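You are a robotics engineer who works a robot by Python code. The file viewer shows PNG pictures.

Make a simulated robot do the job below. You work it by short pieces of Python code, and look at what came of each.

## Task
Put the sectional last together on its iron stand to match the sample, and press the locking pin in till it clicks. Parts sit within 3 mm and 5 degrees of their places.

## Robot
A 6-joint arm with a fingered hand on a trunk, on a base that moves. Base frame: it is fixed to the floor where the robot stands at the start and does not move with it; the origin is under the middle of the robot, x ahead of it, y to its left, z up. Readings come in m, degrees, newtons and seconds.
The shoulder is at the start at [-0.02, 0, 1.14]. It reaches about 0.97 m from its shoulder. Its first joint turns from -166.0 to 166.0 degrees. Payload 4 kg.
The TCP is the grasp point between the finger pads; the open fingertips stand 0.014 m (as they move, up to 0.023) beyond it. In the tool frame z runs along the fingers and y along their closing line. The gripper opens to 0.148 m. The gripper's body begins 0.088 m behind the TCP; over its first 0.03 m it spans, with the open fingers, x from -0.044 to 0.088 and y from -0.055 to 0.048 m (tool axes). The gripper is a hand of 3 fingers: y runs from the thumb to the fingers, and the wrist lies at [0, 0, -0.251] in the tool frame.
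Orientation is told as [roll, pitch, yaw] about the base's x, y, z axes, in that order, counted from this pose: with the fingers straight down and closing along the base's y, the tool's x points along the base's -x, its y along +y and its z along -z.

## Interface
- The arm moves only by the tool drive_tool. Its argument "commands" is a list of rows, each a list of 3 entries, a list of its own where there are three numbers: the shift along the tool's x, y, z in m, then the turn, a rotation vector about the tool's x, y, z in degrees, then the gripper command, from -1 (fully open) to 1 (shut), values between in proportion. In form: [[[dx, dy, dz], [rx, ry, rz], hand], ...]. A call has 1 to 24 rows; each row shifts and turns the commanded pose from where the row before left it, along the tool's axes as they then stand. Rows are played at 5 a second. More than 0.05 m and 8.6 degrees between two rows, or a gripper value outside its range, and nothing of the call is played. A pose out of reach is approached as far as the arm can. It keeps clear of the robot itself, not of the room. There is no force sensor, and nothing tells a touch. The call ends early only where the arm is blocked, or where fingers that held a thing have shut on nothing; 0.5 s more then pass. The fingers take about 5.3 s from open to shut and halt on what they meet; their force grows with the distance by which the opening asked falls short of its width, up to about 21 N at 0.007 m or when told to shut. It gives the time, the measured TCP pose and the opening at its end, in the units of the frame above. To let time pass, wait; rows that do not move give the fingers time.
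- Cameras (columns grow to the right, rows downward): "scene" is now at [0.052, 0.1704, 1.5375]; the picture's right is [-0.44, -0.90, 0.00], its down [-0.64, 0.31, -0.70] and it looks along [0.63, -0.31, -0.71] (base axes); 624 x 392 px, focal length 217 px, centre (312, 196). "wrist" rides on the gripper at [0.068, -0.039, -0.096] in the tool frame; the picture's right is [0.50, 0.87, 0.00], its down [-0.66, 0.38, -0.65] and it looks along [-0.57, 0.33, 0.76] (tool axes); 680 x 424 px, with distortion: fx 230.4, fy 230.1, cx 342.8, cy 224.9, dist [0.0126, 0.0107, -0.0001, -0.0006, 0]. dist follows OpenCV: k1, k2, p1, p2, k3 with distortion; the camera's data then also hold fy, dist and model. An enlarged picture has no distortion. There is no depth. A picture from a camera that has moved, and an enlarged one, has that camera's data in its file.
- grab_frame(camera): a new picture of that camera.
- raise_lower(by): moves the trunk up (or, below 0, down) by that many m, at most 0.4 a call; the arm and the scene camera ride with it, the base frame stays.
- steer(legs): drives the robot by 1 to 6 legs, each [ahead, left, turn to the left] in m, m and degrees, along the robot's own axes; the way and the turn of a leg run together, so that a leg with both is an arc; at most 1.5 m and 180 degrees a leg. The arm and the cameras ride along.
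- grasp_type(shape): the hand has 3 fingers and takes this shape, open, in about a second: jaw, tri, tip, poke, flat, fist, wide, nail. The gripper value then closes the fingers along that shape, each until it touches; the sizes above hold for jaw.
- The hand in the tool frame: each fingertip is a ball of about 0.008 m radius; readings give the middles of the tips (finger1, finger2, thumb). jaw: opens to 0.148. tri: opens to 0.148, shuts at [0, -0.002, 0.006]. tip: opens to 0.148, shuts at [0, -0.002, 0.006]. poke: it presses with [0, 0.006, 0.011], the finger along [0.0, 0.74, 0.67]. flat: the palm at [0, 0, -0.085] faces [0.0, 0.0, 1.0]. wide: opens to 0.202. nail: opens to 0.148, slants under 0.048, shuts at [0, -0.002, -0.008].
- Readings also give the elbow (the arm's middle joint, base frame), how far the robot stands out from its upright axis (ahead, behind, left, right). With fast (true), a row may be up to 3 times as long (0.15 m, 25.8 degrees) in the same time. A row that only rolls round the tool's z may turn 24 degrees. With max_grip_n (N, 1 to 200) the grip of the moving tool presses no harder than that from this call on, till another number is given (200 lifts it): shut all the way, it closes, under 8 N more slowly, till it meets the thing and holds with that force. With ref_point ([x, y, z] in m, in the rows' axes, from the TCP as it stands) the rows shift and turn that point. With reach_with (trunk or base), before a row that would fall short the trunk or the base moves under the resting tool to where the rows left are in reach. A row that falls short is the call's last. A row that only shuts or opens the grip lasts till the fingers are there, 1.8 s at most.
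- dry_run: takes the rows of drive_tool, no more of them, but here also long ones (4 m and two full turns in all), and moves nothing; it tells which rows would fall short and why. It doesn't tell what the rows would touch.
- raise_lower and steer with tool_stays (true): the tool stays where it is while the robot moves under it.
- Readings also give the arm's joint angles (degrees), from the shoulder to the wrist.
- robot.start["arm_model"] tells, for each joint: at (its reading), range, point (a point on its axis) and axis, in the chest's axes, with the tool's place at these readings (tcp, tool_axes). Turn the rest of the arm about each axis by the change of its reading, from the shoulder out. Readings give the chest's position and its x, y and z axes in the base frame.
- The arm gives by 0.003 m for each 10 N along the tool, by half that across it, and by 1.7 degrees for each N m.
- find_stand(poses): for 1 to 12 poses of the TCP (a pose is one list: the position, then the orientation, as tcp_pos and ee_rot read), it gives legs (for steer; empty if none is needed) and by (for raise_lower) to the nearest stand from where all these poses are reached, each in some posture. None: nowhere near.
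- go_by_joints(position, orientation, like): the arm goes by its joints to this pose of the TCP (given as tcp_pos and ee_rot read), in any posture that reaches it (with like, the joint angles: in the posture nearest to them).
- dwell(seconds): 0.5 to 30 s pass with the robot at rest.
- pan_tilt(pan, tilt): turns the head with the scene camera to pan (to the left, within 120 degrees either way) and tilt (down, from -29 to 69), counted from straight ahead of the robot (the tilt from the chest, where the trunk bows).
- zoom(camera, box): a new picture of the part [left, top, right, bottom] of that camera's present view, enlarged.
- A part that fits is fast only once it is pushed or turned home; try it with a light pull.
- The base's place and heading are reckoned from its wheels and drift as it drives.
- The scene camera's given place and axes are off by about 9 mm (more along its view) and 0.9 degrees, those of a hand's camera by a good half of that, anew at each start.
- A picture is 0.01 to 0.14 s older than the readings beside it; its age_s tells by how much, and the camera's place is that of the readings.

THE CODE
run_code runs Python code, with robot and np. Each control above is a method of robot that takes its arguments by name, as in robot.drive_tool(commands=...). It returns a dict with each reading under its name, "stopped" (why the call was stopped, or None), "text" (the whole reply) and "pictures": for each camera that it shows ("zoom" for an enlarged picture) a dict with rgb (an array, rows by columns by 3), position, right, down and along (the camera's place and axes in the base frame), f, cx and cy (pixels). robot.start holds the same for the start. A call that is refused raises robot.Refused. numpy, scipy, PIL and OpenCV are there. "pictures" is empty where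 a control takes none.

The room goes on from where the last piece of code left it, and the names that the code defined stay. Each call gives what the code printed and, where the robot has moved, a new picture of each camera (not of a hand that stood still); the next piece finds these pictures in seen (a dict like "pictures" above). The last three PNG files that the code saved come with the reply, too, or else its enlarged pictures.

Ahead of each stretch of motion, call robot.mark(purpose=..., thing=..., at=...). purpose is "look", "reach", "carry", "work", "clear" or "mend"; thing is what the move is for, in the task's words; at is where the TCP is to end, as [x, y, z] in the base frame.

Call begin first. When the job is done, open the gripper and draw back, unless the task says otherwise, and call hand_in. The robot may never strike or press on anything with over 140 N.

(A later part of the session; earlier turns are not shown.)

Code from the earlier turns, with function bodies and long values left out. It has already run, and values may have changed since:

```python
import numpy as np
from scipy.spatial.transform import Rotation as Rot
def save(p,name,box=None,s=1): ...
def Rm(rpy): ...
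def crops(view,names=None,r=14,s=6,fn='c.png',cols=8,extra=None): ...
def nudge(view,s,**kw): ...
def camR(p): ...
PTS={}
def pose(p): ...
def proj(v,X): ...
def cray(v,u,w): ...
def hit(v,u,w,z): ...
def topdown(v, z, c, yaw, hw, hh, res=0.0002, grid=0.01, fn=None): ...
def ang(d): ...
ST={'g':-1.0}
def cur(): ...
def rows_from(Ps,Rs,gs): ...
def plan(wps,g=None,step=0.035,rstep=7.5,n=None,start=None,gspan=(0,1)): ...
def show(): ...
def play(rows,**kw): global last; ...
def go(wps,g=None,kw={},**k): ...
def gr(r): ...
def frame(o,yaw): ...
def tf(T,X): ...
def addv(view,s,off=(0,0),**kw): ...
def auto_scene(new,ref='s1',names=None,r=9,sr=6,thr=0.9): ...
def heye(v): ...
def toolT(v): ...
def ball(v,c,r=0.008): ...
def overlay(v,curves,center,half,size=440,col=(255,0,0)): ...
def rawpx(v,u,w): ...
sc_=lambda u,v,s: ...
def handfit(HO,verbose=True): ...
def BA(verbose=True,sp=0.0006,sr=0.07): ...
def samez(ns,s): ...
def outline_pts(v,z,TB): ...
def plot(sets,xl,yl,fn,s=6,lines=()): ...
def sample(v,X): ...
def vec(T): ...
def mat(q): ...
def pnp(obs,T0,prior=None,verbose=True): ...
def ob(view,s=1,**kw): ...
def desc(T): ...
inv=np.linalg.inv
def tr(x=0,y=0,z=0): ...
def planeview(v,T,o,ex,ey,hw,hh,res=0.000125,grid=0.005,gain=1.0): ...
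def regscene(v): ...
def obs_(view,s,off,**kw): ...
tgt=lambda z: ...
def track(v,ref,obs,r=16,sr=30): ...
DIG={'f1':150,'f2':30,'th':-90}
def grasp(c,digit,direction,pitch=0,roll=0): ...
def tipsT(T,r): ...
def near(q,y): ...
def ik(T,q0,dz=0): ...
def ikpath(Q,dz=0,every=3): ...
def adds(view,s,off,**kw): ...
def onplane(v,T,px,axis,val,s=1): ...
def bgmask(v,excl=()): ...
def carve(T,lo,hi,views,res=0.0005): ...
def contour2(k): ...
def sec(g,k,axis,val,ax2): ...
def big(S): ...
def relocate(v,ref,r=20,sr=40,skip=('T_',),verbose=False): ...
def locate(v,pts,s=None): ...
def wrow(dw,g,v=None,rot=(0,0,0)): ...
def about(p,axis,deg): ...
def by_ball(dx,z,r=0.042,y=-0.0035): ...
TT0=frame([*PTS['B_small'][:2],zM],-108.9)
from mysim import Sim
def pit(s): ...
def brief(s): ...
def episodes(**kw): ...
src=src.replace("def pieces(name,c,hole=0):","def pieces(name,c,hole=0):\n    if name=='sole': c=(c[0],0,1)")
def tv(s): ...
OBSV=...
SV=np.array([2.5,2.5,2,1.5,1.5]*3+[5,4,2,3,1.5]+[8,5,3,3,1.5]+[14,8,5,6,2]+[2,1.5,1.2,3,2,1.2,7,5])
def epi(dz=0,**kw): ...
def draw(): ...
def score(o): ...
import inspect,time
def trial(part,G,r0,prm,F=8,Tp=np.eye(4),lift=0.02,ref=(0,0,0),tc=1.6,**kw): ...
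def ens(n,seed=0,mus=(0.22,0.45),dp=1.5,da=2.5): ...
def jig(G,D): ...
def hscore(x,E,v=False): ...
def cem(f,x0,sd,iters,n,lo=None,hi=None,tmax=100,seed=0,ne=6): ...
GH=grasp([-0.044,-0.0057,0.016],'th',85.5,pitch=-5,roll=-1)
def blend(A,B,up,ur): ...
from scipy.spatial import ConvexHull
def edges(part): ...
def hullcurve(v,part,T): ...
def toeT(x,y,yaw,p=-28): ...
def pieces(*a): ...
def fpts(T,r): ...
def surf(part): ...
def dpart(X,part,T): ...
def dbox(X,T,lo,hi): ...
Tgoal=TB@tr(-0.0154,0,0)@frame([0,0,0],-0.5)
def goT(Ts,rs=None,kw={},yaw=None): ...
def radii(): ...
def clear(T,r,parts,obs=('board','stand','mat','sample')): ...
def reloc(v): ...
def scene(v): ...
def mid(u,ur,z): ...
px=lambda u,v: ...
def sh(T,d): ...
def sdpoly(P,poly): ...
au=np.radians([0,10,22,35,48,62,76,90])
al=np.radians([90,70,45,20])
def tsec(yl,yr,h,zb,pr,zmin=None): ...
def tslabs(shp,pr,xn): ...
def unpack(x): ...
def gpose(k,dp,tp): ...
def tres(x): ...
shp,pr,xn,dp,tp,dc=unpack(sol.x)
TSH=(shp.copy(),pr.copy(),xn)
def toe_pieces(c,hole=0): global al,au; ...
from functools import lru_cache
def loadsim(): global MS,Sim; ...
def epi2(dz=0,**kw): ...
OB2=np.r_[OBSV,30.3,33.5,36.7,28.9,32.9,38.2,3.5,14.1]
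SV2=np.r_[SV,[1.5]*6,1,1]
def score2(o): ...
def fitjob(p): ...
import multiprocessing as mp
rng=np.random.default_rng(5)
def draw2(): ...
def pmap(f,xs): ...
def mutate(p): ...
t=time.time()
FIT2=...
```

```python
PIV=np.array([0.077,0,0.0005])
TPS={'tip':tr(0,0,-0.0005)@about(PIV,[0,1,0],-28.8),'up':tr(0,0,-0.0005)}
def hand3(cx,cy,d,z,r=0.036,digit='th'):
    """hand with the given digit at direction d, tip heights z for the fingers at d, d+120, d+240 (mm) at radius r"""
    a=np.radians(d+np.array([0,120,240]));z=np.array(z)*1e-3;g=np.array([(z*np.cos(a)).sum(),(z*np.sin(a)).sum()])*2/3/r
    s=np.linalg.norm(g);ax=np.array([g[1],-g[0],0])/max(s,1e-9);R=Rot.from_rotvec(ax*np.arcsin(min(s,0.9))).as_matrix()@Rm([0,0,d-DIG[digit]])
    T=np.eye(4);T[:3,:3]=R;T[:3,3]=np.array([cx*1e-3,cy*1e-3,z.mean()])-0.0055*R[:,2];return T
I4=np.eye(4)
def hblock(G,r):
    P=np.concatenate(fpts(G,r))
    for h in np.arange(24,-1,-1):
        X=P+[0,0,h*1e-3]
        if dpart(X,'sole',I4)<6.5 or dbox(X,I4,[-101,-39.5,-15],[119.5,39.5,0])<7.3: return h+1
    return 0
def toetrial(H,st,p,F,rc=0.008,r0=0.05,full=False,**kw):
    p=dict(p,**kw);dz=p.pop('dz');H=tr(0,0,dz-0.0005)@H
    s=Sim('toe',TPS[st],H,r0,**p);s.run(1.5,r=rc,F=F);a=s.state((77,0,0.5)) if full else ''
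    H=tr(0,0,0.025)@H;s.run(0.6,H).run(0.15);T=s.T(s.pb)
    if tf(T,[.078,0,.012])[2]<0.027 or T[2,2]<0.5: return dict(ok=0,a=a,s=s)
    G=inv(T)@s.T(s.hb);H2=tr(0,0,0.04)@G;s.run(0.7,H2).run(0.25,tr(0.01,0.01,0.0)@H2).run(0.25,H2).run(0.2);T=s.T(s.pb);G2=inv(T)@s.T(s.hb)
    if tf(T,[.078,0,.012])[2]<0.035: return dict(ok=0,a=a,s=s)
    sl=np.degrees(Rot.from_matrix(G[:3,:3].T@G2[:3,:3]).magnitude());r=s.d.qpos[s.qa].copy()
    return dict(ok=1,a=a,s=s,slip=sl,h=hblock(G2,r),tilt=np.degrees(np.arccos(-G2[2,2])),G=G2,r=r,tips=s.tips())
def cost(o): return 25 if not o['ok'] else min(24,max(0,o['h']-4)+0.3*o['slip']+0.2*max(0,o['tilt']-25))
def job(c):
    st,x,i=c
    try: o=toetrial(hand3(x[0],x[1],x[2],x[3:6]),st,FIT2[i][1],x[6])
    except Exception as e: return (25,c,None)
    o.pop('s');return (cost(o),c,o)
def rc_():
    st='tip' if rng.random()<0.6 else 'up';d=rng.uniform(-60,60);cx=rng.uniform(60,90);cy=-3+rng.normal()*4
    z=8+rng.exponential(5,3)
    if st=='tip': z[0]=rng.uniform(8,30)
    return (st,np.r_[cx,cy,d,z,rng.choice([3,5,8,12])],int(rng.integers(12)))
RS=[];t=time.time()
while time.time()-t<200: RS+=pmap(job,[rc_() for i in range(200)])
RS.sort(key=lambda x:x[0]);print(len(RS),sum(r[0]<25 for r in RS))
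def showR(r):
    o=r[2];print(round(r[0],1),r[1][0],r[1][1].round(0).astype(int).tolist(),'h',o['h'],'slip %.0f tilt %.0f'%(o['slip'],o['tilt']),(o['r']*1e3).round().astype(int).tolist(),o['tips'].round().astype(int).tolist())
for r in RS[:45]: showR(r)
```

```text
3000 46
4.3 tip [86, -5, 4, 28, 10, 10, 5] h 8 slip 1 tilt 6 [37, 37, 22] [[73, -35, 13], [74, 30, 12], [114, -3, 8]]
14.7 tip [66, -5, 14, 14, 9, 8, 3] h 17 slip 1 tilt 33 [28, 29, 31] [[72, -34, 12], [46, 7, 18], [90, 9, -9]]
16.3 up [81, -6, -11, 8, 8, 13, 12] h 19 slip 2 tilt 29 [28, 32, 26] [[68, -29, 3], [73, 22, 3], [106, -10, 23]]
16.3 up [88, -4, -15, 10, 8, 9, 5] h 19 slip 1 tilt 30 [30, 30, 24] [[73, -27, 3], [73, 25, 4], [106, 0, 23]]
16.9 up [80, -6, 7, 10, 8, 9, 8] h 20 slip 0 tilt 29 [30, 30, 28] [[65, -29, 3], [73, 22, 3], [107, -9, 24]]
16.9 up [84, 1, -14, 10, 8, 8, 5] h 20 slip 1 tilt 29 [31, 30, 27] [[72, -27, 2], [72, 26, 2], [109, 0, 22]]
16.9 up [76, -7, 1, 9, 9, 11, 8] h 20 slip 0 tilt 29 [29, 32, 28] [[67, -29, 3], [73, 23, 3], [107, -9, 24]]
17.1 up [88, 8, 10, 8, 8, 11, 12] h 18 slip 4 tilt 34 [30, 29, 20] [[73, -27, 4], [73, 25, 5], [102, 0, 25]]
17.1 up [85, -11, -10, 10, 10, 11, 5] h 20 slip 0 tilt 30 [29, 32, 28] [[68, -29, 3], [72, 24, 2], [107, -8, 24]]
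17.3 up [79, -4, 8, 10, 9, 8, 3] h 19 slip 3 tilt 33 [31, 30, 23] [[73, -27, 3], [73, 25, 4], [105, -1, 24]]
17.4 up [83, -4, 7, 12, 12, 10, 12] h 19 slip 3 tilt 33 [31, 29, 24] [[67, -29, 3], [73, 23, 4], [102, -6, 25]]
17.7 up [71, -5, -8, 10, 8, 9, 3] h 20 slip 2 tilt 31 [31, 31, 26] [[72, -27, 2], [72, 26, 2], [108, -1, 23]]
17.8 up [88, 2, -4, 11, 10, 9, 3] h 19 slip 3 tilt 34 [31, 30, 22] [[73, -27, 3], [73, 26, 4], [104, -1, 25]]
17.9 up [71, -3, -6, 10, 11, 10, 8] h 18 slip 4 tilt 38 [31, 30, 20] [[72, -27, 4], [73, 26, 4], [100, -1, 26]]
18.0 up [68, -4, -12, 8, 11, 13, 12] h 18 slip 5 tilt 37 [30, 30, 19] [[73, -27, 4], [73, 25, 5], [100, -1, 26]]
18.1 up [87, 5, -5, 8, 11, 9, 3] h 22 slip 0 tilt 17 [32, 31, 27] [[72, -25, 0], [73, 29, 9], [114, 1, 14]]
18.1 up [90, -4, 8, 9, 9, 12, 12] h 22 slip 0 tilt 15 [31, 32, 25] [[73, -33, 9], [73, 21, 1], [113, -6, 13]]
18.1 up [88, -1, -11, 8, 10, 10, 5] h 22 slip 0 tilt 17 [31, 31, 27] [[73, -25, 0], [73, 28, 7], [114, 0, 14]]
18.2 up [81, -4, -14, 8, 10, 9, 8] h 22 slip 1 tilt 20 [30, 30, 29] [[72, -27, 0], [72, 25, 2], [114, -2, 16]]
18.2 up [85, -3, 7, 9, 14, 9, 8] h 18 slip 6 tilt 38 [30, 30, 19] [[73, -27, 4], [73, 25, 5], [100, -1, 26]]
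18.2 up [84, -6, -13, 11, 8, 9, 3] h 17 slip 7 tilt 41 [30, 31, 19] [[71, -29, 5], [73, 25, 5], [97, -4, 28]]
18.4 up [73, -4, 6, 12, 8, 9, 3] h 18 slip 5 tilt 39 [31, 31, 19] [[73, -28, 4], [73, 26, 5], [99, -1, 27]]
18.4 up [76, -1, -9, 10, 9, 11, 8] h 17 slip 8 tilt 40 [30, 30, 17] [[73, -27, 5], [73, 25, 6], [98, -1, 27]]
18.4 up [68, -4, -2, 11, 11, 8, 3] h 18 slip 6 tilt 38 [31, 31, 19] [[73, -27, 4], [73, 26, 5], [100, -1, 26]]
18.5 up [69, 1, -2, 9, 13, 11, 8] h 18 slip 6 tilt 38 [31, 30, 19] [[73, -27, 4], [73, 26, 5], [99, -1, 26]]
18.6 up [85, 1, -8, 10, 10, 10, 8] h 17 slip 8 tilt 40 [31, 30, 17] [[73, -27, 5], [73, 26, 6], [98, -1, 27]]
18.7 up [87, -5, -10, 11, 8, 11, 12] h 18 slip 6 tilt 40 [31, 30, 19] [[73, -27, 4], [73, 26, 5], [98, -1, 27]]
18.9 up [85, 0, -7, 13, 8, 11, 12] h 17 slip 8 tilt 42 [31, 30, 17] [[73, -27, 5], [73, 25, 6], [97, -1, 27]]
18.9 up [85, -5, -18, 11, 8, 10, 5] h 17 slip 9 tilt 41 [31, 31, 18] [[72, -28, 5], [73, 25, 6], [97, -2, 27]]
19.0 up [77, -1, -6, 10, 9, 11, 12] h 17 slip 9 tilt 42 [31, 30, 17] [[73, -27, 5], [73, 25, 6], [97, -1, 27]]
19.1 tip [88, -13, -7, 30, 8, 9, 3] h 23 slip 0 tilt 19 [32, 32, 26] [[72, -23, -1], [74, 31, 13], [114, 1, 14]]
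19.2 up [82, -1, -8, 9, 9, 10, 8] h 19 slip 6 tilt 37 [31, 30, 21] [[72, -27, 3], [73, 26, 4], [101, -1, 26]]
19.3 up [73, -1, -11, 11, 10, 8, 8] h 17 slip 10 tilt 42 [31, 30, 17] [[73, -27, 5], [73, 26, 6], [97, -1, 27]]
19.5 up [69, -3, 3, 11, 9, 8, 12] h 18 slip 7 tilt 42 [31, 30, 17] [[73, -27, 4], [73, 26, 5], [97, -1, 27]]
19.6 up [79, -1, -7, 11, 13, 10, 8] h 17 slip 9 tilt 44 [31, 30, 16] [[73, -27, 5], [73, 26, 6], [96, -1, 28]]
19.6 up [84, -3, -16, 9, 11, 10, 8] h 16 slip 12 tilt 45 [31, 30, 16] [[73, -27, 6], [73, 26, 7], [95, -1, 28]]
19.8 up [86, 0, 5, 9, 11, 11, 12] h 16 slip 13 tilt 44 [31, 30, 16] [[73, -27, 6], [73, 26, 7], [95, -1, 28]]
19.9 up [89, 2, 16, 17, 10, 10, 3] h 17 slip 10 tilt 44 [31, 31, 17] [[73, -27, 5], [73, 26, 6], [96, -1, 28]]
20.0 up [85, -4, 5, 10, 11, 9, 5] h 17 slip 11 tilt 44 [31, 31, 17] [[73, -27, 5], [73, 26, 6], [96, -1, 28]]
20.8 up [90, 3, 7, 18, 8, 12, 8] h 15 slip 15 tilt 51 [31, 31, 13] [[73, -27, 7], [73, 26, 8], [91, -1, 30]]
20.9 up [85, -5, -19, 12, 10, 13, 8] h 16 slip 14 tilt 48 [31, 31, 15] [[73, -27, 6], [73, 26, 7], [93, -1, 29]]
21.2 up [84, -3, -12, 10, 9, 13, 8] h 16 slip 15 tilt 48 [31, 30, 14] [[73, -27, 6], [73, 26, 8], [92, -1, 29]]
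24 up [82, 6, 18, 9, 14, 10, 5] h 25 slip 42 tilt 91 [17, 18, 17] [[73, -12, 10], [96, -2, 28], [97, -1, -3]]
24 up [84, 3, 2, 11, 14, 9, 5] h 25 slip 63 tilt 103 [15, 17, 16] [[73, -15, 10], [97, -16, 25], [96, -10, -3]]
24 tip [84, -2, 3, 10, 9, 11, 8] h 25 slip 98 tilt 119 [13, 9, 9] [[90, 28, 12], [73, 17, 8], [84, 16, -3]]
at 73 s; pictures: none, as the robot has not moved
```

```python
def ens2(n,seed,dp=1.0,dzs=0.7,da=1.5):
    r=np.random.default_rng(seed);E=[]
    for i in range(n):
        p=dict(FIT2[int(r.integers(25))][1]);D=tr(*(r.normal(size=3)*[dp,dp,dzs]*1e-3));D[:3,:3]=Rot.from_euler('zyx',r.normal(size=3)*[da,0.4,0.4],degrees=True).as_matrix();E.append((p,D))
    return E
def evalx(st,x,E,v=False,**kw):
    cs=[]
    for p,D in E:
        try: o=toetrial(jig(hand3(x[0],x[1],x[2],x[3:6]),D),st,p,x[6],full=v,**kw)
        except Exception as e: o=dict(ok=0,a='err')
        cs.append(cost(o))
        if v: print(p['mu'],p['k'],p['touch'],p['adv'],o['a'][o['a'].index('rpy'):],'|',(o['h'],round(o['slip']),(o['r']*1e3).round().astype(int).tolist(),o['tips'].round().astype(int).tolist()) if o['ok'] else 'FAIL')
    return float(np.mean(cs))
def cem2(f,x0,sd,iters,n,lo,hi,seed=0,ne=6,tmax=200,ensf=None):
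    r=np.random.default_rng(seed);m=np.array(x0,float);sd=np.array(sd,float);t=time.time()
    for it in range(iters):
        E=(ensf or ens2)(ne,seed*100+it+1);X=m+sd*r.normal(size=(n,len(m)));X[0]=m;X=np.clip(X,lo,hi)
        y=np.array(pmap(lambda x:f(x,E),list(X)));o=np.argsort(y)[:max(3,n//5)]
        sd=0.65*sd+0.35*np.sqrt(((X[o]-m)**2).mean(0));m=X[o].mean(0)
        print(it,y[0].round(1),y[o].round(1),m.round(1),sd.round(1))
        if time.time()-t>tmax: break
    return m,sd
LO=[50,-20,-70,6,5.5,5.5,1.5];HI=[105,15,70,40,25,25,15]
mA,sA=cem2(lambda x,E:evalx('tip',x,E),[88,-3,0,28,9,9,5],[3,2,5,4,1.5,1.5,2],7,40,LO,HI)
evalx('tip',mA,ens2(14,777),True)
```

```text
0 23.1 [13.3 17.1 18.  18.2 18.3 19.  19.3 20.2] [86.  -3.6 -1.1 29.4  8.3  8.   5.6] [2.9 2.3 4.6 3.4 1.3 1.6 2. ]
1 18.7 [15.  18.7 19.4 19.8 19.9 20.  20.4 20.5] [85.6 -3.2 -2.2 30.8  8.5  7.9  5.1] [2.5 2.2 4.4 3.2 1.1 1.4 1.7]
2 22.1 [16.  16.5 17.1 17.5 18.3 19.1 20.1 20.3] [85.8 -1.8 -1.  31.6  8.   8.3  4.9] [2.  2.7 4.5 3.  1.  1.4 1.6]
3 15.0 [15.  15.3 15.7 17.3 17.8 17.9 18.2 18.2] [85.5 -0.8  0.1 34.2  7.8  8.3  5.8] [1.7 2.5 3.7 3.  0.9 1.  1.5]
4 18.1 [18.1 18.4 18.6 18.7 19.6 19.6 19.8 20.2] [85.6 -0.9 -1.3 33.6  7.9  8.5  5.8] [1.5 2.1 4.1 2.8 0.8 1.  1.5]
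5 18.2 [11.8 16.1 16.5 16.7 16.9 18.2 18.7 18.7] [85.1 -0.3 -0.3 33.5  8.   8.8  6. ] [1.4 2.2 3.8 2.3 0.7 1.  1.4]
6 13.9 [13.5 13.6 13.9 14.6 14.8 15.  15.8 16.1] [85.2 -0.1  0.9 33.1  7.7  8.8  5.8] [1.2 2.  3.3 1.8 0.7 0.8 1.3]
0.29 1375 1.97 0.1 rpy [-15.0, -21.0, 4.0] r [33.0, 33.0, 32.0] tips [[71.0, -24.0, -0.0], [73.0, 31.0, 13.0], [120.0, 1.0, 12.0]] | (np.int64(23), 1, [32, 31, 25], [[73, -23, 0], [74, 30, 13], [114, 2, 11]])
0.28 1495 2.01 0.15 rpy [-0.0, -28.0, -0.0] r [39.0, 39.0, 32.0] tips [[73.0, -36.0, 14.0], [73.0, 31.0, 13.0], [124.0, -3.0, 13.0]] | (np.int64(8), 0, [38, 38, 22], [[74, -36, 13], [73, 30, 12], [114, -3, 13]])
0.29 3572 4.08 0.25 rpy [-14.0, -9.0, 0.0] r [33.0, 33.0, 32.0] tips [[71.0, -24.0, 0.0], [72.0, 31.0, 13.0], [118.0, -1.0, 21.0]] | FAIL
0.28 2725 2.58 0.15 rpy [1.0, -28.0, -1.0] r [38.0, 38.0, 32.0] tips [[72.0, -35.0, 16.0], [73.0, 30.0, 13.0], [124.0, -3.0, 14.0]] | FAIL
0.27 2096 1.4 0.15 rpy [-0.0, -28.0, 1.0] r [38.0, 38.0, 32.0] tips [[73.0, -36.0, 14.0], [73.0, 31.0, 13.0], [124.0, -3.0, 13.0]] | (np.int64(7), 0, [38, 38, 20], [[75, -35, 14], [74, 30, 13], [114, -2, 13]])
0.24 5100 2.36 0.15 rpy [-11.0, -5.0, 2.0] r [32.0, 32.0, 32.0] tips [[72.0, -25.0, 1.0], [72.0, 30.0, 12.0], [116.0, -1.0, 25.0]] | FAIL
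0.3 1677 1.69 0.15 rpy [-15.0, -21.0, 1.0] r [33.0, 33.0, 32.0] tips [[71.0, -23.0, -1.0], [73.0, 31.0, 13.0], [120.0, 1.0, 11.0]] | (np.int64(23), 1, [32, 31, 24], [[73, -23, 0], [74, 30, 13], [114, 2, 11]])
0.25 1173 1.13 0.0 rpy [-0.0, -26.0, 0.0] r [37.0, 38.0, 32.0] tips [[72.0, -35.0, 13.0], [72.0, 30.0, 11.0], [123.0, -3.0, 13.0]] | (np.int64(11), 1, [36, 36, 22], [[73, -34, 12], [73, 29, 11], [114, -3, 13]])
0.24 1395 2.21 0.0 rpy [17.0, -27.0, -1.0] r [33.0, 33.0, 32.0] tips [[74.0, -35.0, 17.0], [72.0, 19.0, -0.0], [121.0, -6.0, 8.0]] | FAIL
0.23 2263 1.67 0.0 rpy [-11.0, -1.0, 2.0] r [33.0, 33.0, 32.0] tips [[72.0, -25.0, 2.0], [72.0, 31.0, 11.0], [115.0, -1.0, 28.0]] | FAIL
0.24 5100 2.36 0.15 rpy [-10.0, 0.0, 2.0] r [33.0, 32.0, 32.0] tips [[72.0, -25.0, 2.0], [72.0, 31.0, 11.0], [114.0, -1.0, 29.0]] | FAIL
0.33 3060 4.09 0.15 rpy [-15.0, -22.0, 1.0] r [32.0, 32.0, 32.0] tips [[71.0, -24.0, -1.0], [73.0, 31.0, 12.0], [120.0, 2.0, 10.0]] | (np.int64(23), 0, [32, 31, 25], [[73, -23, -1], [74, 30, 12], [114, 2, 10]])
0.24 1897 1.73 0.0 rpy [0.0, -28.0, -1.0] r [38.0, 38.0, 32.0] tips [[73.0, -35.0, 14.0], [73.0, 30.0, 12.0], [124.0, -3.0, 12.0]] | (np.int64(9), 1, [37, 37, 22], [[73, -35, 13], [73, 30, 12], [114, -3, 12]])
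0.24 1395 2.21 0.0 rpy [-15.0, -17.0, 1.0] r [33.0, 33.0, 32.0] tips [[71.0, -24.0, -0.0], [72.0, 31.0, 12.0], [120.0, 1.0, 14.0]] | (np.int64(23), 1, [32, 31, 25], [[73, -23, 0], [74, 30, 12], [114, 1, 14]])
at 73 s; pictures: none, as the robot has not moved
```

```python
fP=lambda x,E,v=False,**k:evalx('tip',x[:7],E,v,rc=x[7]*1e-3,r0=0.049,**k)
mP,sP=cem2(fP,[100,-3,3,24,7.5,7.5,6,37],[3,1,4,5,1.2,1.2,2,1.5],5,36,[50,-20,-70,6,4.5,4.5,1.5,30],[115,15,70,45,25,25,15,42],tmax=100)
fP(mP,ens2(12,777),True)
fB=lambda x,E,v=False,**k:evalx('tip',x,E,v,r0=0.043,**k)
mB,sB=cem2(fB,[69,-3,180,8,18,18,5],[3,2,6,1.2,3,3,2],5,36,[50,-20,140,5,5,5,1.5],[105,15,220,25,30,30,15],tmax=100)
fB(mB,ens2(12,777),True)
```

```text
0 20.9 [ 4.3  4.3  4.6  8.4 12.6 16.7 18.4] [98.4 -2.6  0.6 27.3  7.2  6.7  7.1 37.7] [2.7 1.  4.1 5.3 1.1 1.1 2.3 1.6]
1 8.4 [ 8.4  8.4 12.6 12.6 12.7 15.7 16.7] [97.8 -2.6  1.8 28.6  7.1  6.5  6.9 38. ] [2.2 0.9 3.5 5.4 0.8 1.  2.5 1.3]
2 8.4 [ 8.4  8.4  9.7 12.6 12.6 13.  13. ] [97.3 -2.2  1.1 29.8  7.   6.7  7.5 37.6] [1.9 0.9 2.7 4.7 0.7 0.8 2.5 1.2]
3 1.1 [0.8 1.1 1.1 1.4 1.5 2.  4.3] [97.1 -2.3  0.6 31.5  7.2  6.8  8.4 37.9] [1.4 0.9 2.1 4.1 0.7 0.8 2.2 1. ]
4 12.7 [ 4.6  8.4 10.  10.2 10.7 12.7 12.9] [97.1 -2.1  0.2 30.8  7.5  6.5  8.  37.3] [1.3 0.9 1.9 3.3 0.7 0.7 2.2 1. ]
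0.29 1375 1.97 0.1 rpy [-0.0, -29.0, 1.0] r [40.0, 40.0, 36.0] tips [[82.0, -38.0, 5.0], [82.0, 32.0, 7.0], [137.0, -3.0, 3.0]] | (np.int64(3), 1, [40, 41, 36], [[82, -38, 5], [83, 32, 7], [138, -4, 3]])
0.28 1495 2.01 0.15 rpy [-0.0, -29.0, 0.0] r [41.0, 41.0, 35.0] tips [[81.0, -38.0, 6.0], [83.0, 32.0, 7.0], [138.0, -5.0, 4.0]] | (np.int64(1), 0, [40, 41, 36], [[82, -38, 6], [84, 32, 7], [139, -6, 4]])
0.29 3572 4.08 0.25 rpy [-0.0, -29.0, 1.0] r [41.0, 41.0, 37.0] tips [[79.0, -38.0, 7.0], [82.0, 32.0, 7.0], [138.0, -5.0, 5.0]] | (np.int64(6), 0, [40, 41, 37], [[79, -38, 7], [82, 32, 7], [138, -6, 5]])
0.28 2725 2.58 0.15 rpy [-0.0, -29.0, 1.0] r [40.0, 40.0, 37.0] tips [[79.0, -38.0, 8.0], [83.0, 31.0, 8.0], [138.0, -6.0, 6.0]] | FAIL
0.27 2096 1.4 0.15 rpy [-0.0, -29.0, 2.0] r [40.0, 40.0, 36.0] tips [[82.0, -38.0, 7.0], [84.0, 31.0, 7.0], [138.0, -5.0, 4.0]] | (np.int64(1), 0, [39, 40, 36], [[82, -38, 7], [85, 31, 8], [139, -6, 4]])
0.24 5100 2.36 0.15 rpy [-0.0, -29.0, 2.0] r [40.0, 40.0, 37.0] tips [[81.0, -38.0, 5.0], [82.0, 32.0, 7.0], [139.0, -4.0, 3.0]] | (np.int64(2), 0, [40, 40, 37], [[82, -38, 6], [85, 31, 8], [140, -6, 4]])
0.3 1677 1.69 0.15 rpy [-0.0, -29.0, 2.0] r [40.0, 40.0, 36.0] tips [[80.0, -38.0, 6.0], [84.0, 31.0, 6.0], [137.0, -6.0, 3.0]] | (np.int64(6), 0, [40, 40, 36], [[80, -38, 6], [84, 31, 6], [138, -7, 3]])
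0.25 1173 1.13 0.0 rpy [-0.0, -29.0, 3.0] r [41.0, 40.0, 31.0] tips [[78.0, -38.0, 7.0], [82.0, 32.0, 6.0], [132.0, -6.0, 4.0]] | (np.int64(7), 0, [40, 40, 31], [[79, -38, 8], [83, 31, 7], [132, -6, 5]])
0.24 1395 2.21 0.0 rpy [-0.0, -29.0, 2.0] r [40.0, 40.0, 34.0] tips [[82.0, -38.0, 6.0], [84.0, 31.0, 6.0], [137.0, -4.0, 4.0]] | FAIL
0.23 2263 1.67 0.0 rpy [-0.0, -29.0, 1.0] r [40.0, 40.0, 35.0] tips [[82.0, -38.0, 5.0], [82.0, 32.0, 7.0], [136.0, -3.0, 3.0]] | FAIL
0.24 5100 2.36 0.15 rpy [-0.0, -29.0, 1.0] r [40.0, 40.0, 37.0] tips [[81.0, -38.0, 6.0], [81.0, 32.0, 8.0], [138.0, -3.0, 5.0]] | FAIL
0.33 3060 4.09 0.15 rpy [0.0, -29.0, 2.0] r [40.0, 40.0, 37.0] tips [[78.0, -38.0, 7.0], [81.0, 32.0, 6.0], [137.0, -6.0, 3.0]] | (np.int64(8), 0, [40, 40, 37], [[79, -38, 7], [82, 32, 7], [138, -6, 4]])
0 25.0 [25. 25. 25. 25. 25. 25. 25.] [ 70.   -3.5 178.    8.   19.4  17.7   5.6] [3.  1.7 5.3 1.  2.8 3.4 2. ]
1 25.0 [25. 25. 25. 25. 25. 25. 25.] [ 69.5  -4.1 176.7   7.6  17.8  18.3   6.3] [3.1 1.5 4.6 0.9 3.5 3.1 1.9]
2 25.0 [25. 25. 25. 25. 25. 25. 25.] [ 67.7  -3.5 178.4   7.8  17.5  19.6   6.6] [3.1 1.5 3.8 0.8 3.5 2.9 2. ]
3 25.0 [25. 25. 25. 25. 25. 25. 25.] [ 67.8  -3.5 178.    7.9  15.4  18.    7.1] [2.8 1.5 4.3 0.8 3.3 2.7 1.8]
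4 25.0 [25. 25. 25. 25. 25. 25. 25.] [ 67.1  -2.7 176.3   8.2  16.4  18.6   6.9] [2.6 1.6 4.1 0.8 3.  2.7 1.7]
0.29 1375 1.97 0.1 rpy [0.0, -15.0, -1.0] r [34.0, 34.0, 26.0] tips [[90.0, 25.0, 18.0], [88.0, -34.0, 16.0], [46.0, -3.0, 20.0]] | FAIL
0.28 1495 2.01 0.15 rpy [0.0, -9.0, -1.0] r [34.0, 33.0, 26.0] tips [[90.0, 24.0, 19.0], [85.0, -34.0, 18.0], [45.0, -2.0, 18.0]] | FAIL
0.29 3572 4.08 0.25 rpy [0.0, -15.0, 0.0] r [34.0, 33.0, 26.0] tips [[91.0, 24.0, 19.0], [84.0, -34.0, 18.0], [45.0, -1.0, 22.0]] | FAIL
0.28 2725 2.58 0.15 rpy [-0.0, -15.0, 0.0] r [33.0, 31.0, 25.0] tips [[90.0, 23.0, 20.0], [83.0, -32.0, 20.0], [45.0, -1.0, 23.0]] | FAIL
0.27 2096 1.4 0.15 rpy [0.0, -11.0, 1.0] r [33.0, 34.0, 26.0] tips [[90.0, 24.0, 19.0], [85.0, -33.0, 18.0], [45.0, -1.0, 19.0]] | FAIL
0.24 5100 2.36 0.15 rpy [0.0, -11.0, 0.0] r [34.0, 34.0, 25.0] tips [[89.0, 25.0, 18.0], [86.0, -34.0, 17.0], [45.0, -2.0, 18.0]] | FAIL
0.3 1677 1.69 0.15 rpy [0.0, -13.0, -3.0] r [34.0, 35.0, 26.0] tips [[90.0, 25.0, 18.0], [87.0, -34.0, 16.0], [45.0, -2.0, 19.0]] | FAIL
0.25 1173 1.13 0.0 rpy [0.0, -15.0, 2.0] r [34.0, 35.0, 26.0] tips [[91.0, 26.0, 16.0], [85.0, -34.0, 17.0], [45.0, 1.0, 20.0]] | FAIL
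0.24 1395 2.21 0.0 rpy [0.0, -12.0, 1.0] r [33.0, 33.0, 26.0] tips [[90.0, 24.0, 19.0], [85.0, -33.0, 18.0], [45.0, -1.0, 20.0]] | FAIL
0.23 2263 1.67 0.0 rpy [0.0, -11.0, -0.0] r [34.0, 34.0, 25.0] tips [[89.0, 25.0, 18.0], [86.0, -34.0, 17.0], [45.0, -2.0, 18.0]] | FAIL
0.24 5100 2.36 0.15 rpy [0.0, -16.0, 2.0] r [33.0, 34.0, 25.0] tips [[89.0, 25.0, 18.0], [85.0, -34.0, 17.0], [45.0, -1.0, 21.0]] | FAIL
0.33 3060 4.09 0.15 rpy [0.0, -17.0, -0.0] r [34.0, 34.0, 26.0] tips [[90.0, 25.0, 17.0], [86.0, -34.0, 16.0], [46.0, -1.0, 22.0]] | FAIL
at 73 s; pictures: none, as the robot has not moved
```

```python
mB,sB=cem2(fB,[80,-3.5,180,8,12,12,5],[2.5,1.5,5,1.2,2.5,2.5,2],4,36,[50,-20,140,5,5,5,1.5],[105,15,220,25,30,30,15],tmax=80)
fB(mB,ens2(10,777),True)
x0=np.array([98,-2.5,0.5,31,7.2,6.6,8,36]);Es=[(FIT2[i][1],I4) for i in(0,1,2,3,4,5,6,7)]
def sweep(f,x0,i,vals,E,**kw):
    def g(v):
        x=x0.copy();x[i]=v;return round(f(x,E,**kw),1)
    print(i,dict(zip([str(v) for v in vals],pmap(g,list(vals)))))
sweep(fP,x0,0,[90,92,94,95,96,97,98,99,100,102],Es)
sweep(fP,x0,1,[-8,-6,-4,-2,0,2],Es)
sweep(fP,x0,2,[-9,-6,-3,0,3,6],Es)
sweep(fP,x0,[4,5],[3,4,5,6,7,8,9,10],Es)
sweep(fP,x0,6,[2,4,6,10,14,21],Es)
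sweep(fP,x0,7,[30,33,35,37,38,39],Es)
for tors in(1e-5,0.0003,0.001,0.005): print(tors,fP(x0,Es,tors=tors))
for c in[(3,0,1.0),(3,0,0.5),(0,0,1.0),(1,0,1.0)]: print(c,fP(x0,Es,coarse=c))
```

```text
0 25.0 [18. 25. 25. 25. 25. 25. 25.] [ 79.8  -3.5 179.2   7.7  12.7  11.4   5.6] [2.5 1.3 4.8 1.  2.4 2.9 2. ]
1 25.0 [21.9 23.2 25.  25.  25.  25.  25. ] [ 79.3  -3.7 179.8   7.4  10.1  11.4   6.4] [2.7 1.2 4.  0.9 2.8 2.5 1.9]
2 25.0 [16.4 19.5 23.2 23.4 25.  25.  25. ] [ 76.8  -3.1 180.    7.5   9.2  11.9   6.9] [2.8 1.2 3.6 0.8 2.8 2.6 1.9]
3 21.5 [16.1 16.4 17.6 18.  18.3 18.3 19.5] [ 76.   -3.1 178.8   6.9   7.2   9.5   6.7] [2.3 1.2 3.  0.9 2.6 2.6 1.6]
0.29 1375 1.97 0.1 rpy [-0.0, -18.0, 1.0] r [35.0, 34.0, 34.0] tips [[96.0, 26.0, 5.0], [94.0, -34.0, 2.0], [46.0, -3.0, 18.0]] | (np.int64(18), 1, [34, 34, 34], [[97, 25, 6], [94, -34, 2], [46, -3, 17]])
0.28 1495 2.01 0.15 rpy [0.0, -13.0, 0.0] r [35.0, 34.0, 34.0] tips [[98.0, 25.0, 7.0], [94.0, -35.0, 6.0], [46.0, -2.0, 17.0]] | (np.int64(19), 1, [35, 34, 34], [[98, 25, 8], [94, -35, 6], [46, -3, 16]])
0.29 3572 4.08 0.25 rpy [0.0, -19.0, -0.0] r [36.0, 35.0, 34.0] tips [[97.0, 26.0, 4.0], [93.0, -35.0, 3.0], [46.0, -2.0, 19.0]] | (np.int64(18), 1, [36, 35, 34], [[97, 26, 5], [93, -35, 2], [46, -2, 17]])
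0.28 2725 2.58 0.15 rpy [0.0, -16.0, -0.0] r [34.0, 34.0, 33.0] tips [[97.0, 25.0, 7.0], [93.0, -34.0, 7.0], [46.0, -2.0, 19.0]] | FAIL
0.27 2096 1.4 0.15 rpy [0.0, -14.0, -0.0] r [34.0, 34.0, 34.0] tips [[97.0, 25.0, 7.0], [95.0, -34.0, 6.0], [46.0, -3.0, 18.0]] | FAIL
0.24 5100 2.36 0.15 rpy [-2.0, -16.0, 0.0] r [34.0, 34.0, 33.0] tips [[96.0, 26.0, 6.0], [95.0, -34.0, 2.0], [46.0, -4.0, 17.0]] | (np.int64(20), 1, [34, 34, 33], [[96, 26, 7], [95, -34, 2], [46, -4, 15]])
0.3 1677 1.69 0.15 rpy [-1.0, -18.0, -1.0] r [34.0, 34.0, 34.0] tips [[97.0, 25.0, 5.0], [94.0, -34.0, 2.0], [46.0, -3.0, 18.0]] | (np.int64(18), 1, [34, 34, 34], [[97, 25, 6], [94, -34, 2], [46, -3, 17]])
0.25 1173 1.13 0.0 rpy [-0.0, -19.0, -1.0] r [35.0, 35.0, 34.0] tips [[96.0, 26.0, 3.0], [94.0, -34.0, 2.0], [46.0, -3.0, 18.0]] | (np.int64(19), 1, [35, 35, 33], [[96, 26, 3], [94, -34, 2], [46, -3, 16]])
0.24 1395 2.21 0.0 rpy [0.0, -13.0, 0.0] r [34.0, 34.0, 33.0] tips [[97.0, 25.0, 7.0], [95.0, -34.0, 6.0], [46.0, -3.0, 17.0]] | FAIL
0.23 2263 1.67 0.0 rpy [-2.0, -15.0, 1.0] r [34.0, 34.0, 34.0] tips [[97.0, 25.0, 6.0], [95.0, -34.0, 3.0], [46.0, -4.0, 16.0]] | (np.int64(19), 1, [34, 34, 34], [[97, 25, 7], [95, -34, 2], [46, -4, 16]])
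0 {'90': 25.0, '92': 25.0, '94': 16.9, '95': 13.8, '96': 4.1, '97': 3.2, '98': 3.2, '99': 6.3, '100': 14.0, '102': 25.0}
1 {'-8': 12.8, '-6': 9.6, '-4': 3.2, '-2': 0.1, '0': 0.1, '2': 10.9}
2 {'-9': 25.0, '-6': 25.0, '-3': 0.7, '0': 0.1, '3': 9.5, '6': 25.0}
[4, 5] {'3': 6.3, '4': 0.1, '5': 3.2, '6': 3.2, '7': 3.2, '8': 3.2, '9': 15.7, '10': 25.0}
6 {'2': 21.9, '4': 12.6, '6': 9.5, '10': 0.1, '14': 0.1, '21': 0.1}
7 {'30': 15.7, '33': 3.2, '35': 3.2, '37': 3.2, '38': 6.3, '39': 15.7}
1e-05 25.0
0.0003 25.0
0.001 3.368633319400149
0.005 0.07878495232578608
(3, 0, 1.0) 25.0
(3, 0, 0.5) 25.0
(0, 0, 1.0) 6.312293372011684
(1, 0, 1.0) 25.0
at 73 s; pictures: none, as the robot has not moved
```

```python
def pinchT(px,py,pz,d,tilt,r=0.0415,roll=0,digit='f2'):
    """pinch axis midpoint at (px,py,pz) mm when the two side fingers are at radius r; third finger in direction d, raised by tilt"""
    R=Rot.from_euler('z',d,degrees=True).as_matrix()@Rot.from_euler('x',roll,degrees=True).as_matrix()@Rot.from_euler('y',-tilt,degrees=True).as_matrix()
    T=np.eye(4);T[:3,:3]=R@Rm([0,0,-DIG[digit]]);T[:3,3]=np.array([px,py,pz])*1e-3+R[:,0]*r/2+R[:,2]*0.0055;return T
def fQ(x,E,v=False,**kw):
    cs=[]
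    for p,D in E:
        try: o=toetrial(jig(pinchT(*x[:5]),D),'tip',p,x[5],rc=x[6]*1e-3,r0=0.0455,full=v,**kw)
        except Exception as e: o=dict(ok=0,a='err rpy')
        if o['ok']: o['tilt']=0
        cs.append(cost(o))
        if v: print(p['mu'],p['k'],p['touch'],p['adv'],o['a'][o['a'].index('rpy'):],'|',(int(o['h']),round(o['slip']),(o['r']*1e3).round().astype(int).tolist(),o['tips'].round().astype(int).tolist()) if o['ok'] else 'FAIL')
    return float(np.mean(cs))
x0=np.array([80.5,-3,6,181,18,12,36]);fQ(x0,Es,True)
sweep(fQ,x0,0,[72,74,76,78,80,82,83,84,86],Es)
sweep(fQ,x0,1,[-7,-5,-3,-1,1],Es)
sweep(fQ,x0,2,[2,3,4,5,6,7,8,9],Es)
sweep(fQ,x0,3,[174,176,178,180,182,184,186,188],Es)
sweep(fQ,x0,4,[10,14,18,22],Es)
sweep(fQ,x0,5,[3,5,8,12,16,21],Es)
sweep(fQ,x0,6,[28,31,33,35,37,38],Es)
for tors in(1e-5,0.0003,0.001,0.005): print(tors,fQ(x0,Es,tors=tors))
for c in[(3,0,1.0),(3,0,0.5),(0,0,1.0),(1,0,1.0)]: print(c,fQ(x0,Es,coarse=c))
```

```text
0.27 2096 1.4 0.15 rpy [-1.0, -29.0, 1.0] r [40.0, 34.0, 39.0] tips [[84.0, -37.0, 5.0], [47.0, -4.0, 44.0], [84.0, 31.0, 6.0]] | (2, 0, [40, 34, 39], [[85, -37, 6], [49, -3, 46], [86, 30, 7]])
0.28 8854 4.79 0.25 rpy [-1.0, -28.0, 1.0] r [39.0, 36.0, 39.0] tips [[84.0, -37.0, 5.0], [46.0, -4.0, 46.0], [84.0, 31.0, 6.0]] | (2, 1, [39, 36, 38], [[85, -37, 5], [47, -3, 46], [86, 30, 7]])
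0.25 1173 1.13 0.0 rpy [-0.0, -29.0, 0.0] r [40.0, 28.0, 40.0] tips [[84.0, -37.0, 5.0], [51.0, -4.0, 41.0], [83.0, 31.0, 5.0]] | FAIL
0.28 3184 1.82 0.15 rpy [-0.0, -29.0, 1.0] r [40.0, 34.0, 39.0] tips [[84.0, -37.0, 5.0], [47.0, -4.0, 45.0], [84.0, 31.0, 6.0]] | (2, 0, [40, 35, 39], [[84, -37, 5], [48, -3, 46], [85, 31, 7]])
0.24 1897 1.73 0.0 rpy [-0.0, -29.0, 1.0] r [40.0, 31.0, 40.0] tips [[84.0, -37.0, 5.0], [49.0, -4.0, 42.0], [84.0, 31.0, 6.0]] | FAIL
0.24 5100 2.36 0.15 rpy [-1.0, -29.0, 1.0] r [40.0, 35.0, 40.0] tips [[84.0, -37.0, 4.0], [46.0, -4.0, 45.0], [84.0, 31.0, 5.0]] | FAIL
0.27 1410 2.41 0.0 rpy [-0.0, -29.0, 0.0] r [40.0, 30.0, 40.0] tips [[84.0, -38.0, 4.0], [49.0, -4.0, 41.0], [83.0, 31.0, 5.0]] | (3, 1, [39, 29, 39], [[84, -37, 5], [53, -4, 42], [86, 31, 7]])
0.29 4016 2.04 0.25 rpy [-0.0, -29.0, 1.0] r [40.0, 35.0, 39.0] tips [[84.0, -37.0, 5.0], [46.0, -4.0, 45.0], [84.0, 31.0, 6.0]] | (2, 1, [40, 35, 39], [[84, -37, 5], [47, -3, 46], [85, 31, 6]])
0 {'72': 25.0, '74': 25.0, '76': 19.4, '78': 6.4, '80': 6.4, '82': 21.9, '83': 25.0, '84': 25.0, '86': 25.0}
1 {'-7': 25.0, '-5': 12.6, '-3': 9.5, '-1': 9.5, '1': 15.5}
2 {'2': 25.0, '3': 22.3, '4': 13.3, '5': 9.6, '6': 9.5, '7': 9.5, '8': 18.8, '9': 25.0}
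3 {'174': 25.0, '176': 12.4, '178': 9.5, '180': 9.5, '182': 9.5, '184': 15.7, '186': 25.0, '188': 25.0}
4 {'10': 3.3, '14': 9.5, '18': 9.5, '22': 6.4}
5 {'3': 21.9, '5': 12.6, '8': 9.5, '12': 9.5, '16': 9.5, '21': 9.5}
6 {'28': 15.7, '31': 9.5, '33': 9.5, '35': 9.5, '37': 9.5, '38': 15.7}
1e-05 25.0
0.0003 22.449920650101376
0.001 9.564662099431391
0.005 9.458561933897132
(3, 0, 1.0) 25.0
(3, 0, 0.5) 25.0
(0, 0, 1.0) 12.559010494031627
(1, 0, 1.0) 25.0
at 73 s; pictures: none, as the robot has not moved
```

```python
src=src.replace("f=s.k*(q-s.u)+s.sq+20*d.qvel[s.va]","f=s.k*(q-s.u)+s.sq*s.lat+20*d.qvel[s.va]");loadsim()
def ens3(n,seed):
    r=np.random.default_rng(seed+5);return [(dict(p,mu=round(r.uniform(0.2,0.28),3)),D) for p,D in ens2(n,seed,0.6,0.5,0.8)]
x0=np.array([79,-3,6,180.5,14,12,36]);fQ(x0,ens3(10,1),True)
mQ,sQ=cem2(fQ,x0,[1.5,1.2,1.2,2,4,4,1.2],6,30,[70,-9,3,170,8,4,33],[86,3,9,190,24,21,38.5],ne=8,tmax=150,ensf=ens3)
fQ(mQ,ens3(10,1),True)
```

```text
0.243 3561 2.94 0.25 rpy [-0.0, -29.0, 0.0] r [40.0, 36.0, 40.0] tips [[83.0, -37.0, 5.0], [42.0, -4.0, 43.0], [82.0, 32.0, 6.0]] | (2, 0, [39, 36, 39], [[83, -37, 6], [44, -2, 44], [86, 30, 7]])
0.227 3572 4.08 0.25 rpy [-1.0, -28.0, 1.0] r [39.0, 36.0, 39.0] tips [[83.0, -37.0, 6.0], [42.0, -3.0, 44.0], [83.0, 31.0, 7.0]] | FAIL
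0.23 3561 2.94 0.25 rpy [-0.0, -29.0, 0.0] r [40.0, 36.0, 40.0] tips [[82.0, -37.0, 6.0], [41.0, -3.0, 44.0], [82.0, 31.0, 7.0]] | FAIL
0.23 3471 2.24 0.25 rpy [-0.0, -29.0, 1.0] r [39.0, 36.0, 40.0] tips [[84.0, -37.0, 7.0], [41.0, -4.0, 44.0], [83.0, 31.0, 7.0]] | FAIL
0.279 4016 2.04 0.25 rpy [-0.0, -29.0, 1.0] r [40.0, 36.0, 40.0] tips [[83.0, -37.0, 6.0], [41.0, -4.0, 44.0], [82.0, 32.0, 7.0]] | (2, 1, [40, 36, 39], [[84, -37, 6], [43, -3, 44], [84, 31, 8]])
0.251 3060 4.09 0.15 rpy [-0.0, -29.0, 0.0] r [40.0, 36.0, 40.0] tips [[83.0, -37.0, 5.0], [42.0, -3.0, 43.0], [84.0, 31.0, 6.0]] | (2, 0, [39, 36, 39], [[84, -37, 6], [44, -2, 44], [87, 30, 7]])
0.254 3561 2.94 0.25 rpy [-0.0, -29.0, 0.0] r [40.0, 36.0, 40.0] tips [[82.0, -37.0, 6.0], [41.0, -3.0, 44.0], [82.0, 31.0, 6.0]] | (1, 0, [39, 36, 39], [[82, -37, 7], [42, -2, 45], [85, 31, 8]])
0.226 2725 2.58 0.15 rpy [-0.0, -29.0, 1.0] r [40.0, 36.0, 40.0] tips [[83.0, -37.0, 6.0], [42.0, -4.0, 44.0], [82.0, 31.0, 7.0]] | FAIL
0.254 3060 4.09 0.15 rpy [-0.0, -29.0, 0.0] r [40.0, 36.0, 40.0] tips [[83.0, -37.0, 5.0], [41.0, -4.0, 43.0], [82.0, 32.0, 6.0]] | (2, 0, [40, 36, 39], [[83, -37, 6], [43, -2, 44], [85, 31, 7]])
0.21 2263 1.67 0.0 rpy [-0.0, -29.0, 1.0] r [40.0, 36.0, 40.0] tips [[82.0, -38.0, 6.0], [41.0, -2.0, 44.0], [83.0, 31.0, 6.0]] | FAIL
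0 12.6 [ 6.6 11.  12.6 13.1 15.6 15.7] [ 78.2  -3.3   5.9 179.1  14.3  13.6  36. ] [1.4 1.1 1.1 2.  3.6 3.4 1. ]
1 9.4 [3.8 6.4 7.2 8.2 8.5 9. ] [ 77.7  -3.5   5.4 177.7  14.3  15.7  35.8] [1.3 1.1 1.  1.8 3.7 3.2 0.9]
2 2.3 [1.1 2.3 2.4 3.2 4.5 4.8] [ 77.9  -3.3   5.2 178.3  13.3  16.3  35.5] [1.  1.  0.8 1.6 3.5 2.8 0.8]
3 2.4 [1.4 2.4 2.8 3.  3.2 3.2] [ 78.4  -2.9   5.3 178.6  11.5  15.1  35.3] [0.9 1.1 0.6 1.4 3.1 2.8 0.7]
4 10.2 [ 9.5  9.6  9.8  9.9 10.1 10.2] [ 78.1  -3.2   5.4 179.5  11.5  13.5  35.7] [0.8 1.1 0.5 1.3 2.8 2.6 0.6]
5 15.7 [15.7 15.7 15.7 15.7 15.7 15.7] [ 78.4  -3.2   5.2 179.7  11.6  13.6  36. ] [0.7 1.1 0.5 1.3 2.5 2.7 0.6]
0.243 3561 2.94 0.25 rpy [-0.0, -29.0, 0.0] r [40.0, 36.0, 40.0] tips [[82.0, -38.0, 5.0], [39.0, -3.0, 41.0], [82.0, 32.0, 5.0]] | (2, 0, [40, 36, 39], [[82, -37, 5], [41, -2, 42], [85, 31, 7]])
0.227 3572 4.08 0.25 rpy [-1.0, -28.0, 1.0] r [39.0, 36.0, 39.0] tips [[82.0, -37.0, 6.0], [40.0, -3.0, 42.0], [83.0, 31.0, 6.0]] | FAIL
0.23 3561 2.94 0.25 rpy [-0.0, -29.0, 0.0] r [40.0, 36.0, 40.0] tips [[81.0, -37.0, 6.0], [39.0, -2.0, 42.0], [82.0, 32.0, 6.0]] | (3, 0, [39, 36, 39], [[82, -37, 7], [40, -1, 43], [85, 30, 8]])
0.23 3471 2.24 0.25 rpy [-0.0, -29.0, 0.0] r [40.0, 36.0, 40.0] tips [[82.0, -37.0, 7.0], [39.0, -3.0, 42.0], [82.0, 31.0, 6.0]] | FAIL
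0.279 4016 2.04 0.25 rpy [-0.0, -29.0, 0.0] r [40.0, 36.0, 40.0] tips [[82.0, -37.0, 5.0], [39.0, -4.0, 41.0], [81.0, 32.0, 6.0]] | (2, 1, [40, 36, 39], [[82, -37, 6], [40, -3, 42], [83, 31, 7]])
0.251 3060 4.09 0.15 rpy [-0.0, -29.0, 0.0] r [40.0, 36.0, 40.0] tips [[82.0, -37.0, 5.0], [40.0, -2.0, 41.0], [83.0, 31.0, 5.0]] | (2, 0, [39, 36, 39], [[83, -37, 6], [41, -2, 42], [86, 31, 6]])
0.254 3561 2.94 0.25 rpy [-0.0, -29.0, 0.0] r [40.0, 36.0, 40.0] tips [[80.0, -37.0, 6.0], [38.0, -2.0, 42.0], [82.0, 32.0, 6.0]] | (6, 0, [39, 36, 40], [[81, -37, 7], [40, -2, 43], [84, 31, 7]])
0.226 2725 2.58 0.15 rpy [-0.0, -29.0, 1.0] r [40.0, 36.0, 40.0] tips [[82.0, -37.0, 6.0], [39.0, -3.0, 42.0], [82.0, 32.0, 6.0]] | (1, 0, [39, 36, 39], [[82, -37, 7], [42, -2, 43], [86, 30, 8]])
0.254 3060 4.09 0.15 rpy [-0.0, -29.0, 0.0] r [40.0, 36.0, 40.0] tips [[82.0, -38.0, 5.0], [38.0, -3.0, 41.0], [81.0, 32.0, 5.0]] | (2, 0, [40, 36, 39], [[82, -37, 6], [40, -2, 42], [84, 31, 7]])
0.21 2263 1.67 0.0 rpy [-0.0, -29.0, 0.0] r [40.0, 36.0, 40.0] tips [[81.0, -38.0, 6.0], [39.0, -2.0, 42.0], [83.0, 31.0, 6.0]] | FAIL
at 73 s; pictures: none, as the robot has not moved
```

```python
print({n:(tf(inv(TT0),PTS[n])*1e3).round(1).tolist() for n in PTS if n[0]=='M'})
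pp=tf(inv(TT0),PTS['M_pin'])
Tsm=TT0@frame([pp[0],0.189,0.0145],0)
def allc(v,T): return sum([hullcurve(v,n,T) for n in('toe','sole','heel','inst')],[])
c=tf(Tsm,[0.02,-0.02,0.03])
bd=tf(TT0,[[-0.115,0.147,0.014],[0.1,0.147,0.014]])
im=np.concatenate([overlay(v,allc(v,Tsm)+[bd],c,0.12,800) for v in('s28','w28')],1);save(im,'a.png')
FT=TT0@frame([0.033,0.0816,0],-87.3)@tr(-0.0771,0,0)
for dg in('f2','f1'):
  for tilt in(14,18,22):
    Hp=FT@pinchT(78.5,-3,5.3,179.5,tilt,digit=dg);Hq=Tgoal@inv(TPS['tip'])@inv(FT)@Hp
    qa=near(vec(Hp),-100 if dg=='f1' else -46);qb=near(vec(Hq),qa[5]+87);print(dg,tilt,qa,qb)
    ikpath(list(np.linspace(ST['cmd'],qa,12))+list(np.linspace(qa,qb,13))[1:],every=4)
```

```text
{'M_pin': [-11.8, 178.3, 96.3], 'M_knot': [-5.2, 159.4, 51.6], 'M_c1': [64.1, 147.5, 29.1], 'M_c2': [37.3, 146.3, 29.4], 'M_c3': [-25.4, 157.7, 29.9], 'M_c4': [-57.8, 155.2, 29.2], 'M_c5': [-25.1, 163.4, 65.5], 'M_c6': [-46.4, 163.3, 65.7], 'M_k2': [68.6, 171.3, 41.1]}
f2 14 [  0.7224  -0.0016   0.8892   7.1061 -12.0937 -47.4537] [  0.6177   0.0083   0.9109  25.0773 -35.8946  31.8269]
[[-4, 27, 113, -8, 36, -144], [5, 30, 109, 6, 35, -124], [10, 31, 110, 13, 25, -95], [12, 30, 114, 9, 13, -70], [20, 27, 125, 88, 19, -182], [30, 30, 124, 75, 40, -205], [35, 35, 116, 59, 55, -214]]
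f2 18 [  0.7217  -0.0014   0.8905   9.2276 -15.5225 -47.9603] [  0.6172   0.0071   0.9117  28.269  -38.9903  29.8686]
[[-4, 27, 113, -8, 36, -144], [6, 30, 110, 9, 34, -127], [11, 30, 112, 19, 21, -101], [12, 30, 117, 19, 6, -80], [21, 28, 127, 102, 22, -197], [32, 32, 124, 79, 44, -210], [36, 37, 115, 60, 59, -216]]
f2 22 [  0.7209  -0.0011   0.8917  11.4208 -18.9304 -48.6102] [  0.6168   0.0058   0.9123  31.7493 -41.9903  27.5908]
[[-4, 27, 113, -8, 36, -144], [6, 29, 110, 11, 33, -130], [11, 29, 115, 27, 18, -110], [12, 29, 121, -72, -2, 11], [23, 28, 129, -69, -27, -28], [34, 33, 124, -99, -48, -35], [38, 39, 114, -119, -63, -38]]
f1 14 [   0.7224   -0.0016    0.8892    7.1061   12.0937 -165.9463] [  0.6177   0.0083   0.9109  24.6091  36.1925 -71.7787]
[[-4, 27, 113, -8, 36, -144], [6, 33, 103, 7, 44, -82], [13, 32, 108, 24, 30, -19], [11, 30, 114, 8, 13, 51], [20, 27, 125, 89, 18, -65], [30, 30, 124, 76, 40, -88], [35, 35, 116, 59, 55, -94]]
f1 18 [   0.7217   -0.0014    0.8905    9.2276   15.5225 -165.4397] [  0.6172   0.0071   0.9117  27.7942  39.3008 -69.8447]
[[-4, 27, 113, -8, 36, -144], [6, 34, 102, 8, 46, -83], [14, 32, 109, 30, 29, -27], [12, 30, 117, 16, 6, 42], [21, 27, 127, 104, 22, -81], [32, 32, 124, 79, 44, -93], [36, 37, 115, 60, 59, -96]]
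f1 22 [   0.7209   -0.0011    0.8917   11.4208   18.9304 -164.7898] [  0.6168   0.0058   0.9123  31.2695  42.3152 -67.5891]
[[-4, 27, 113, -8, 36, -144], [7, 34, 101, 9, 48, -85], [16, 31, 111, 38, 29, -35], [12, 29, 121, -68, -2, 127], [23, 28, 129, -67, -26, 88], [34, 33, 124, -98, -48, 83], [38, 39, 114, -119, -63, 82]]
at 73 s; pictures: a.png
```

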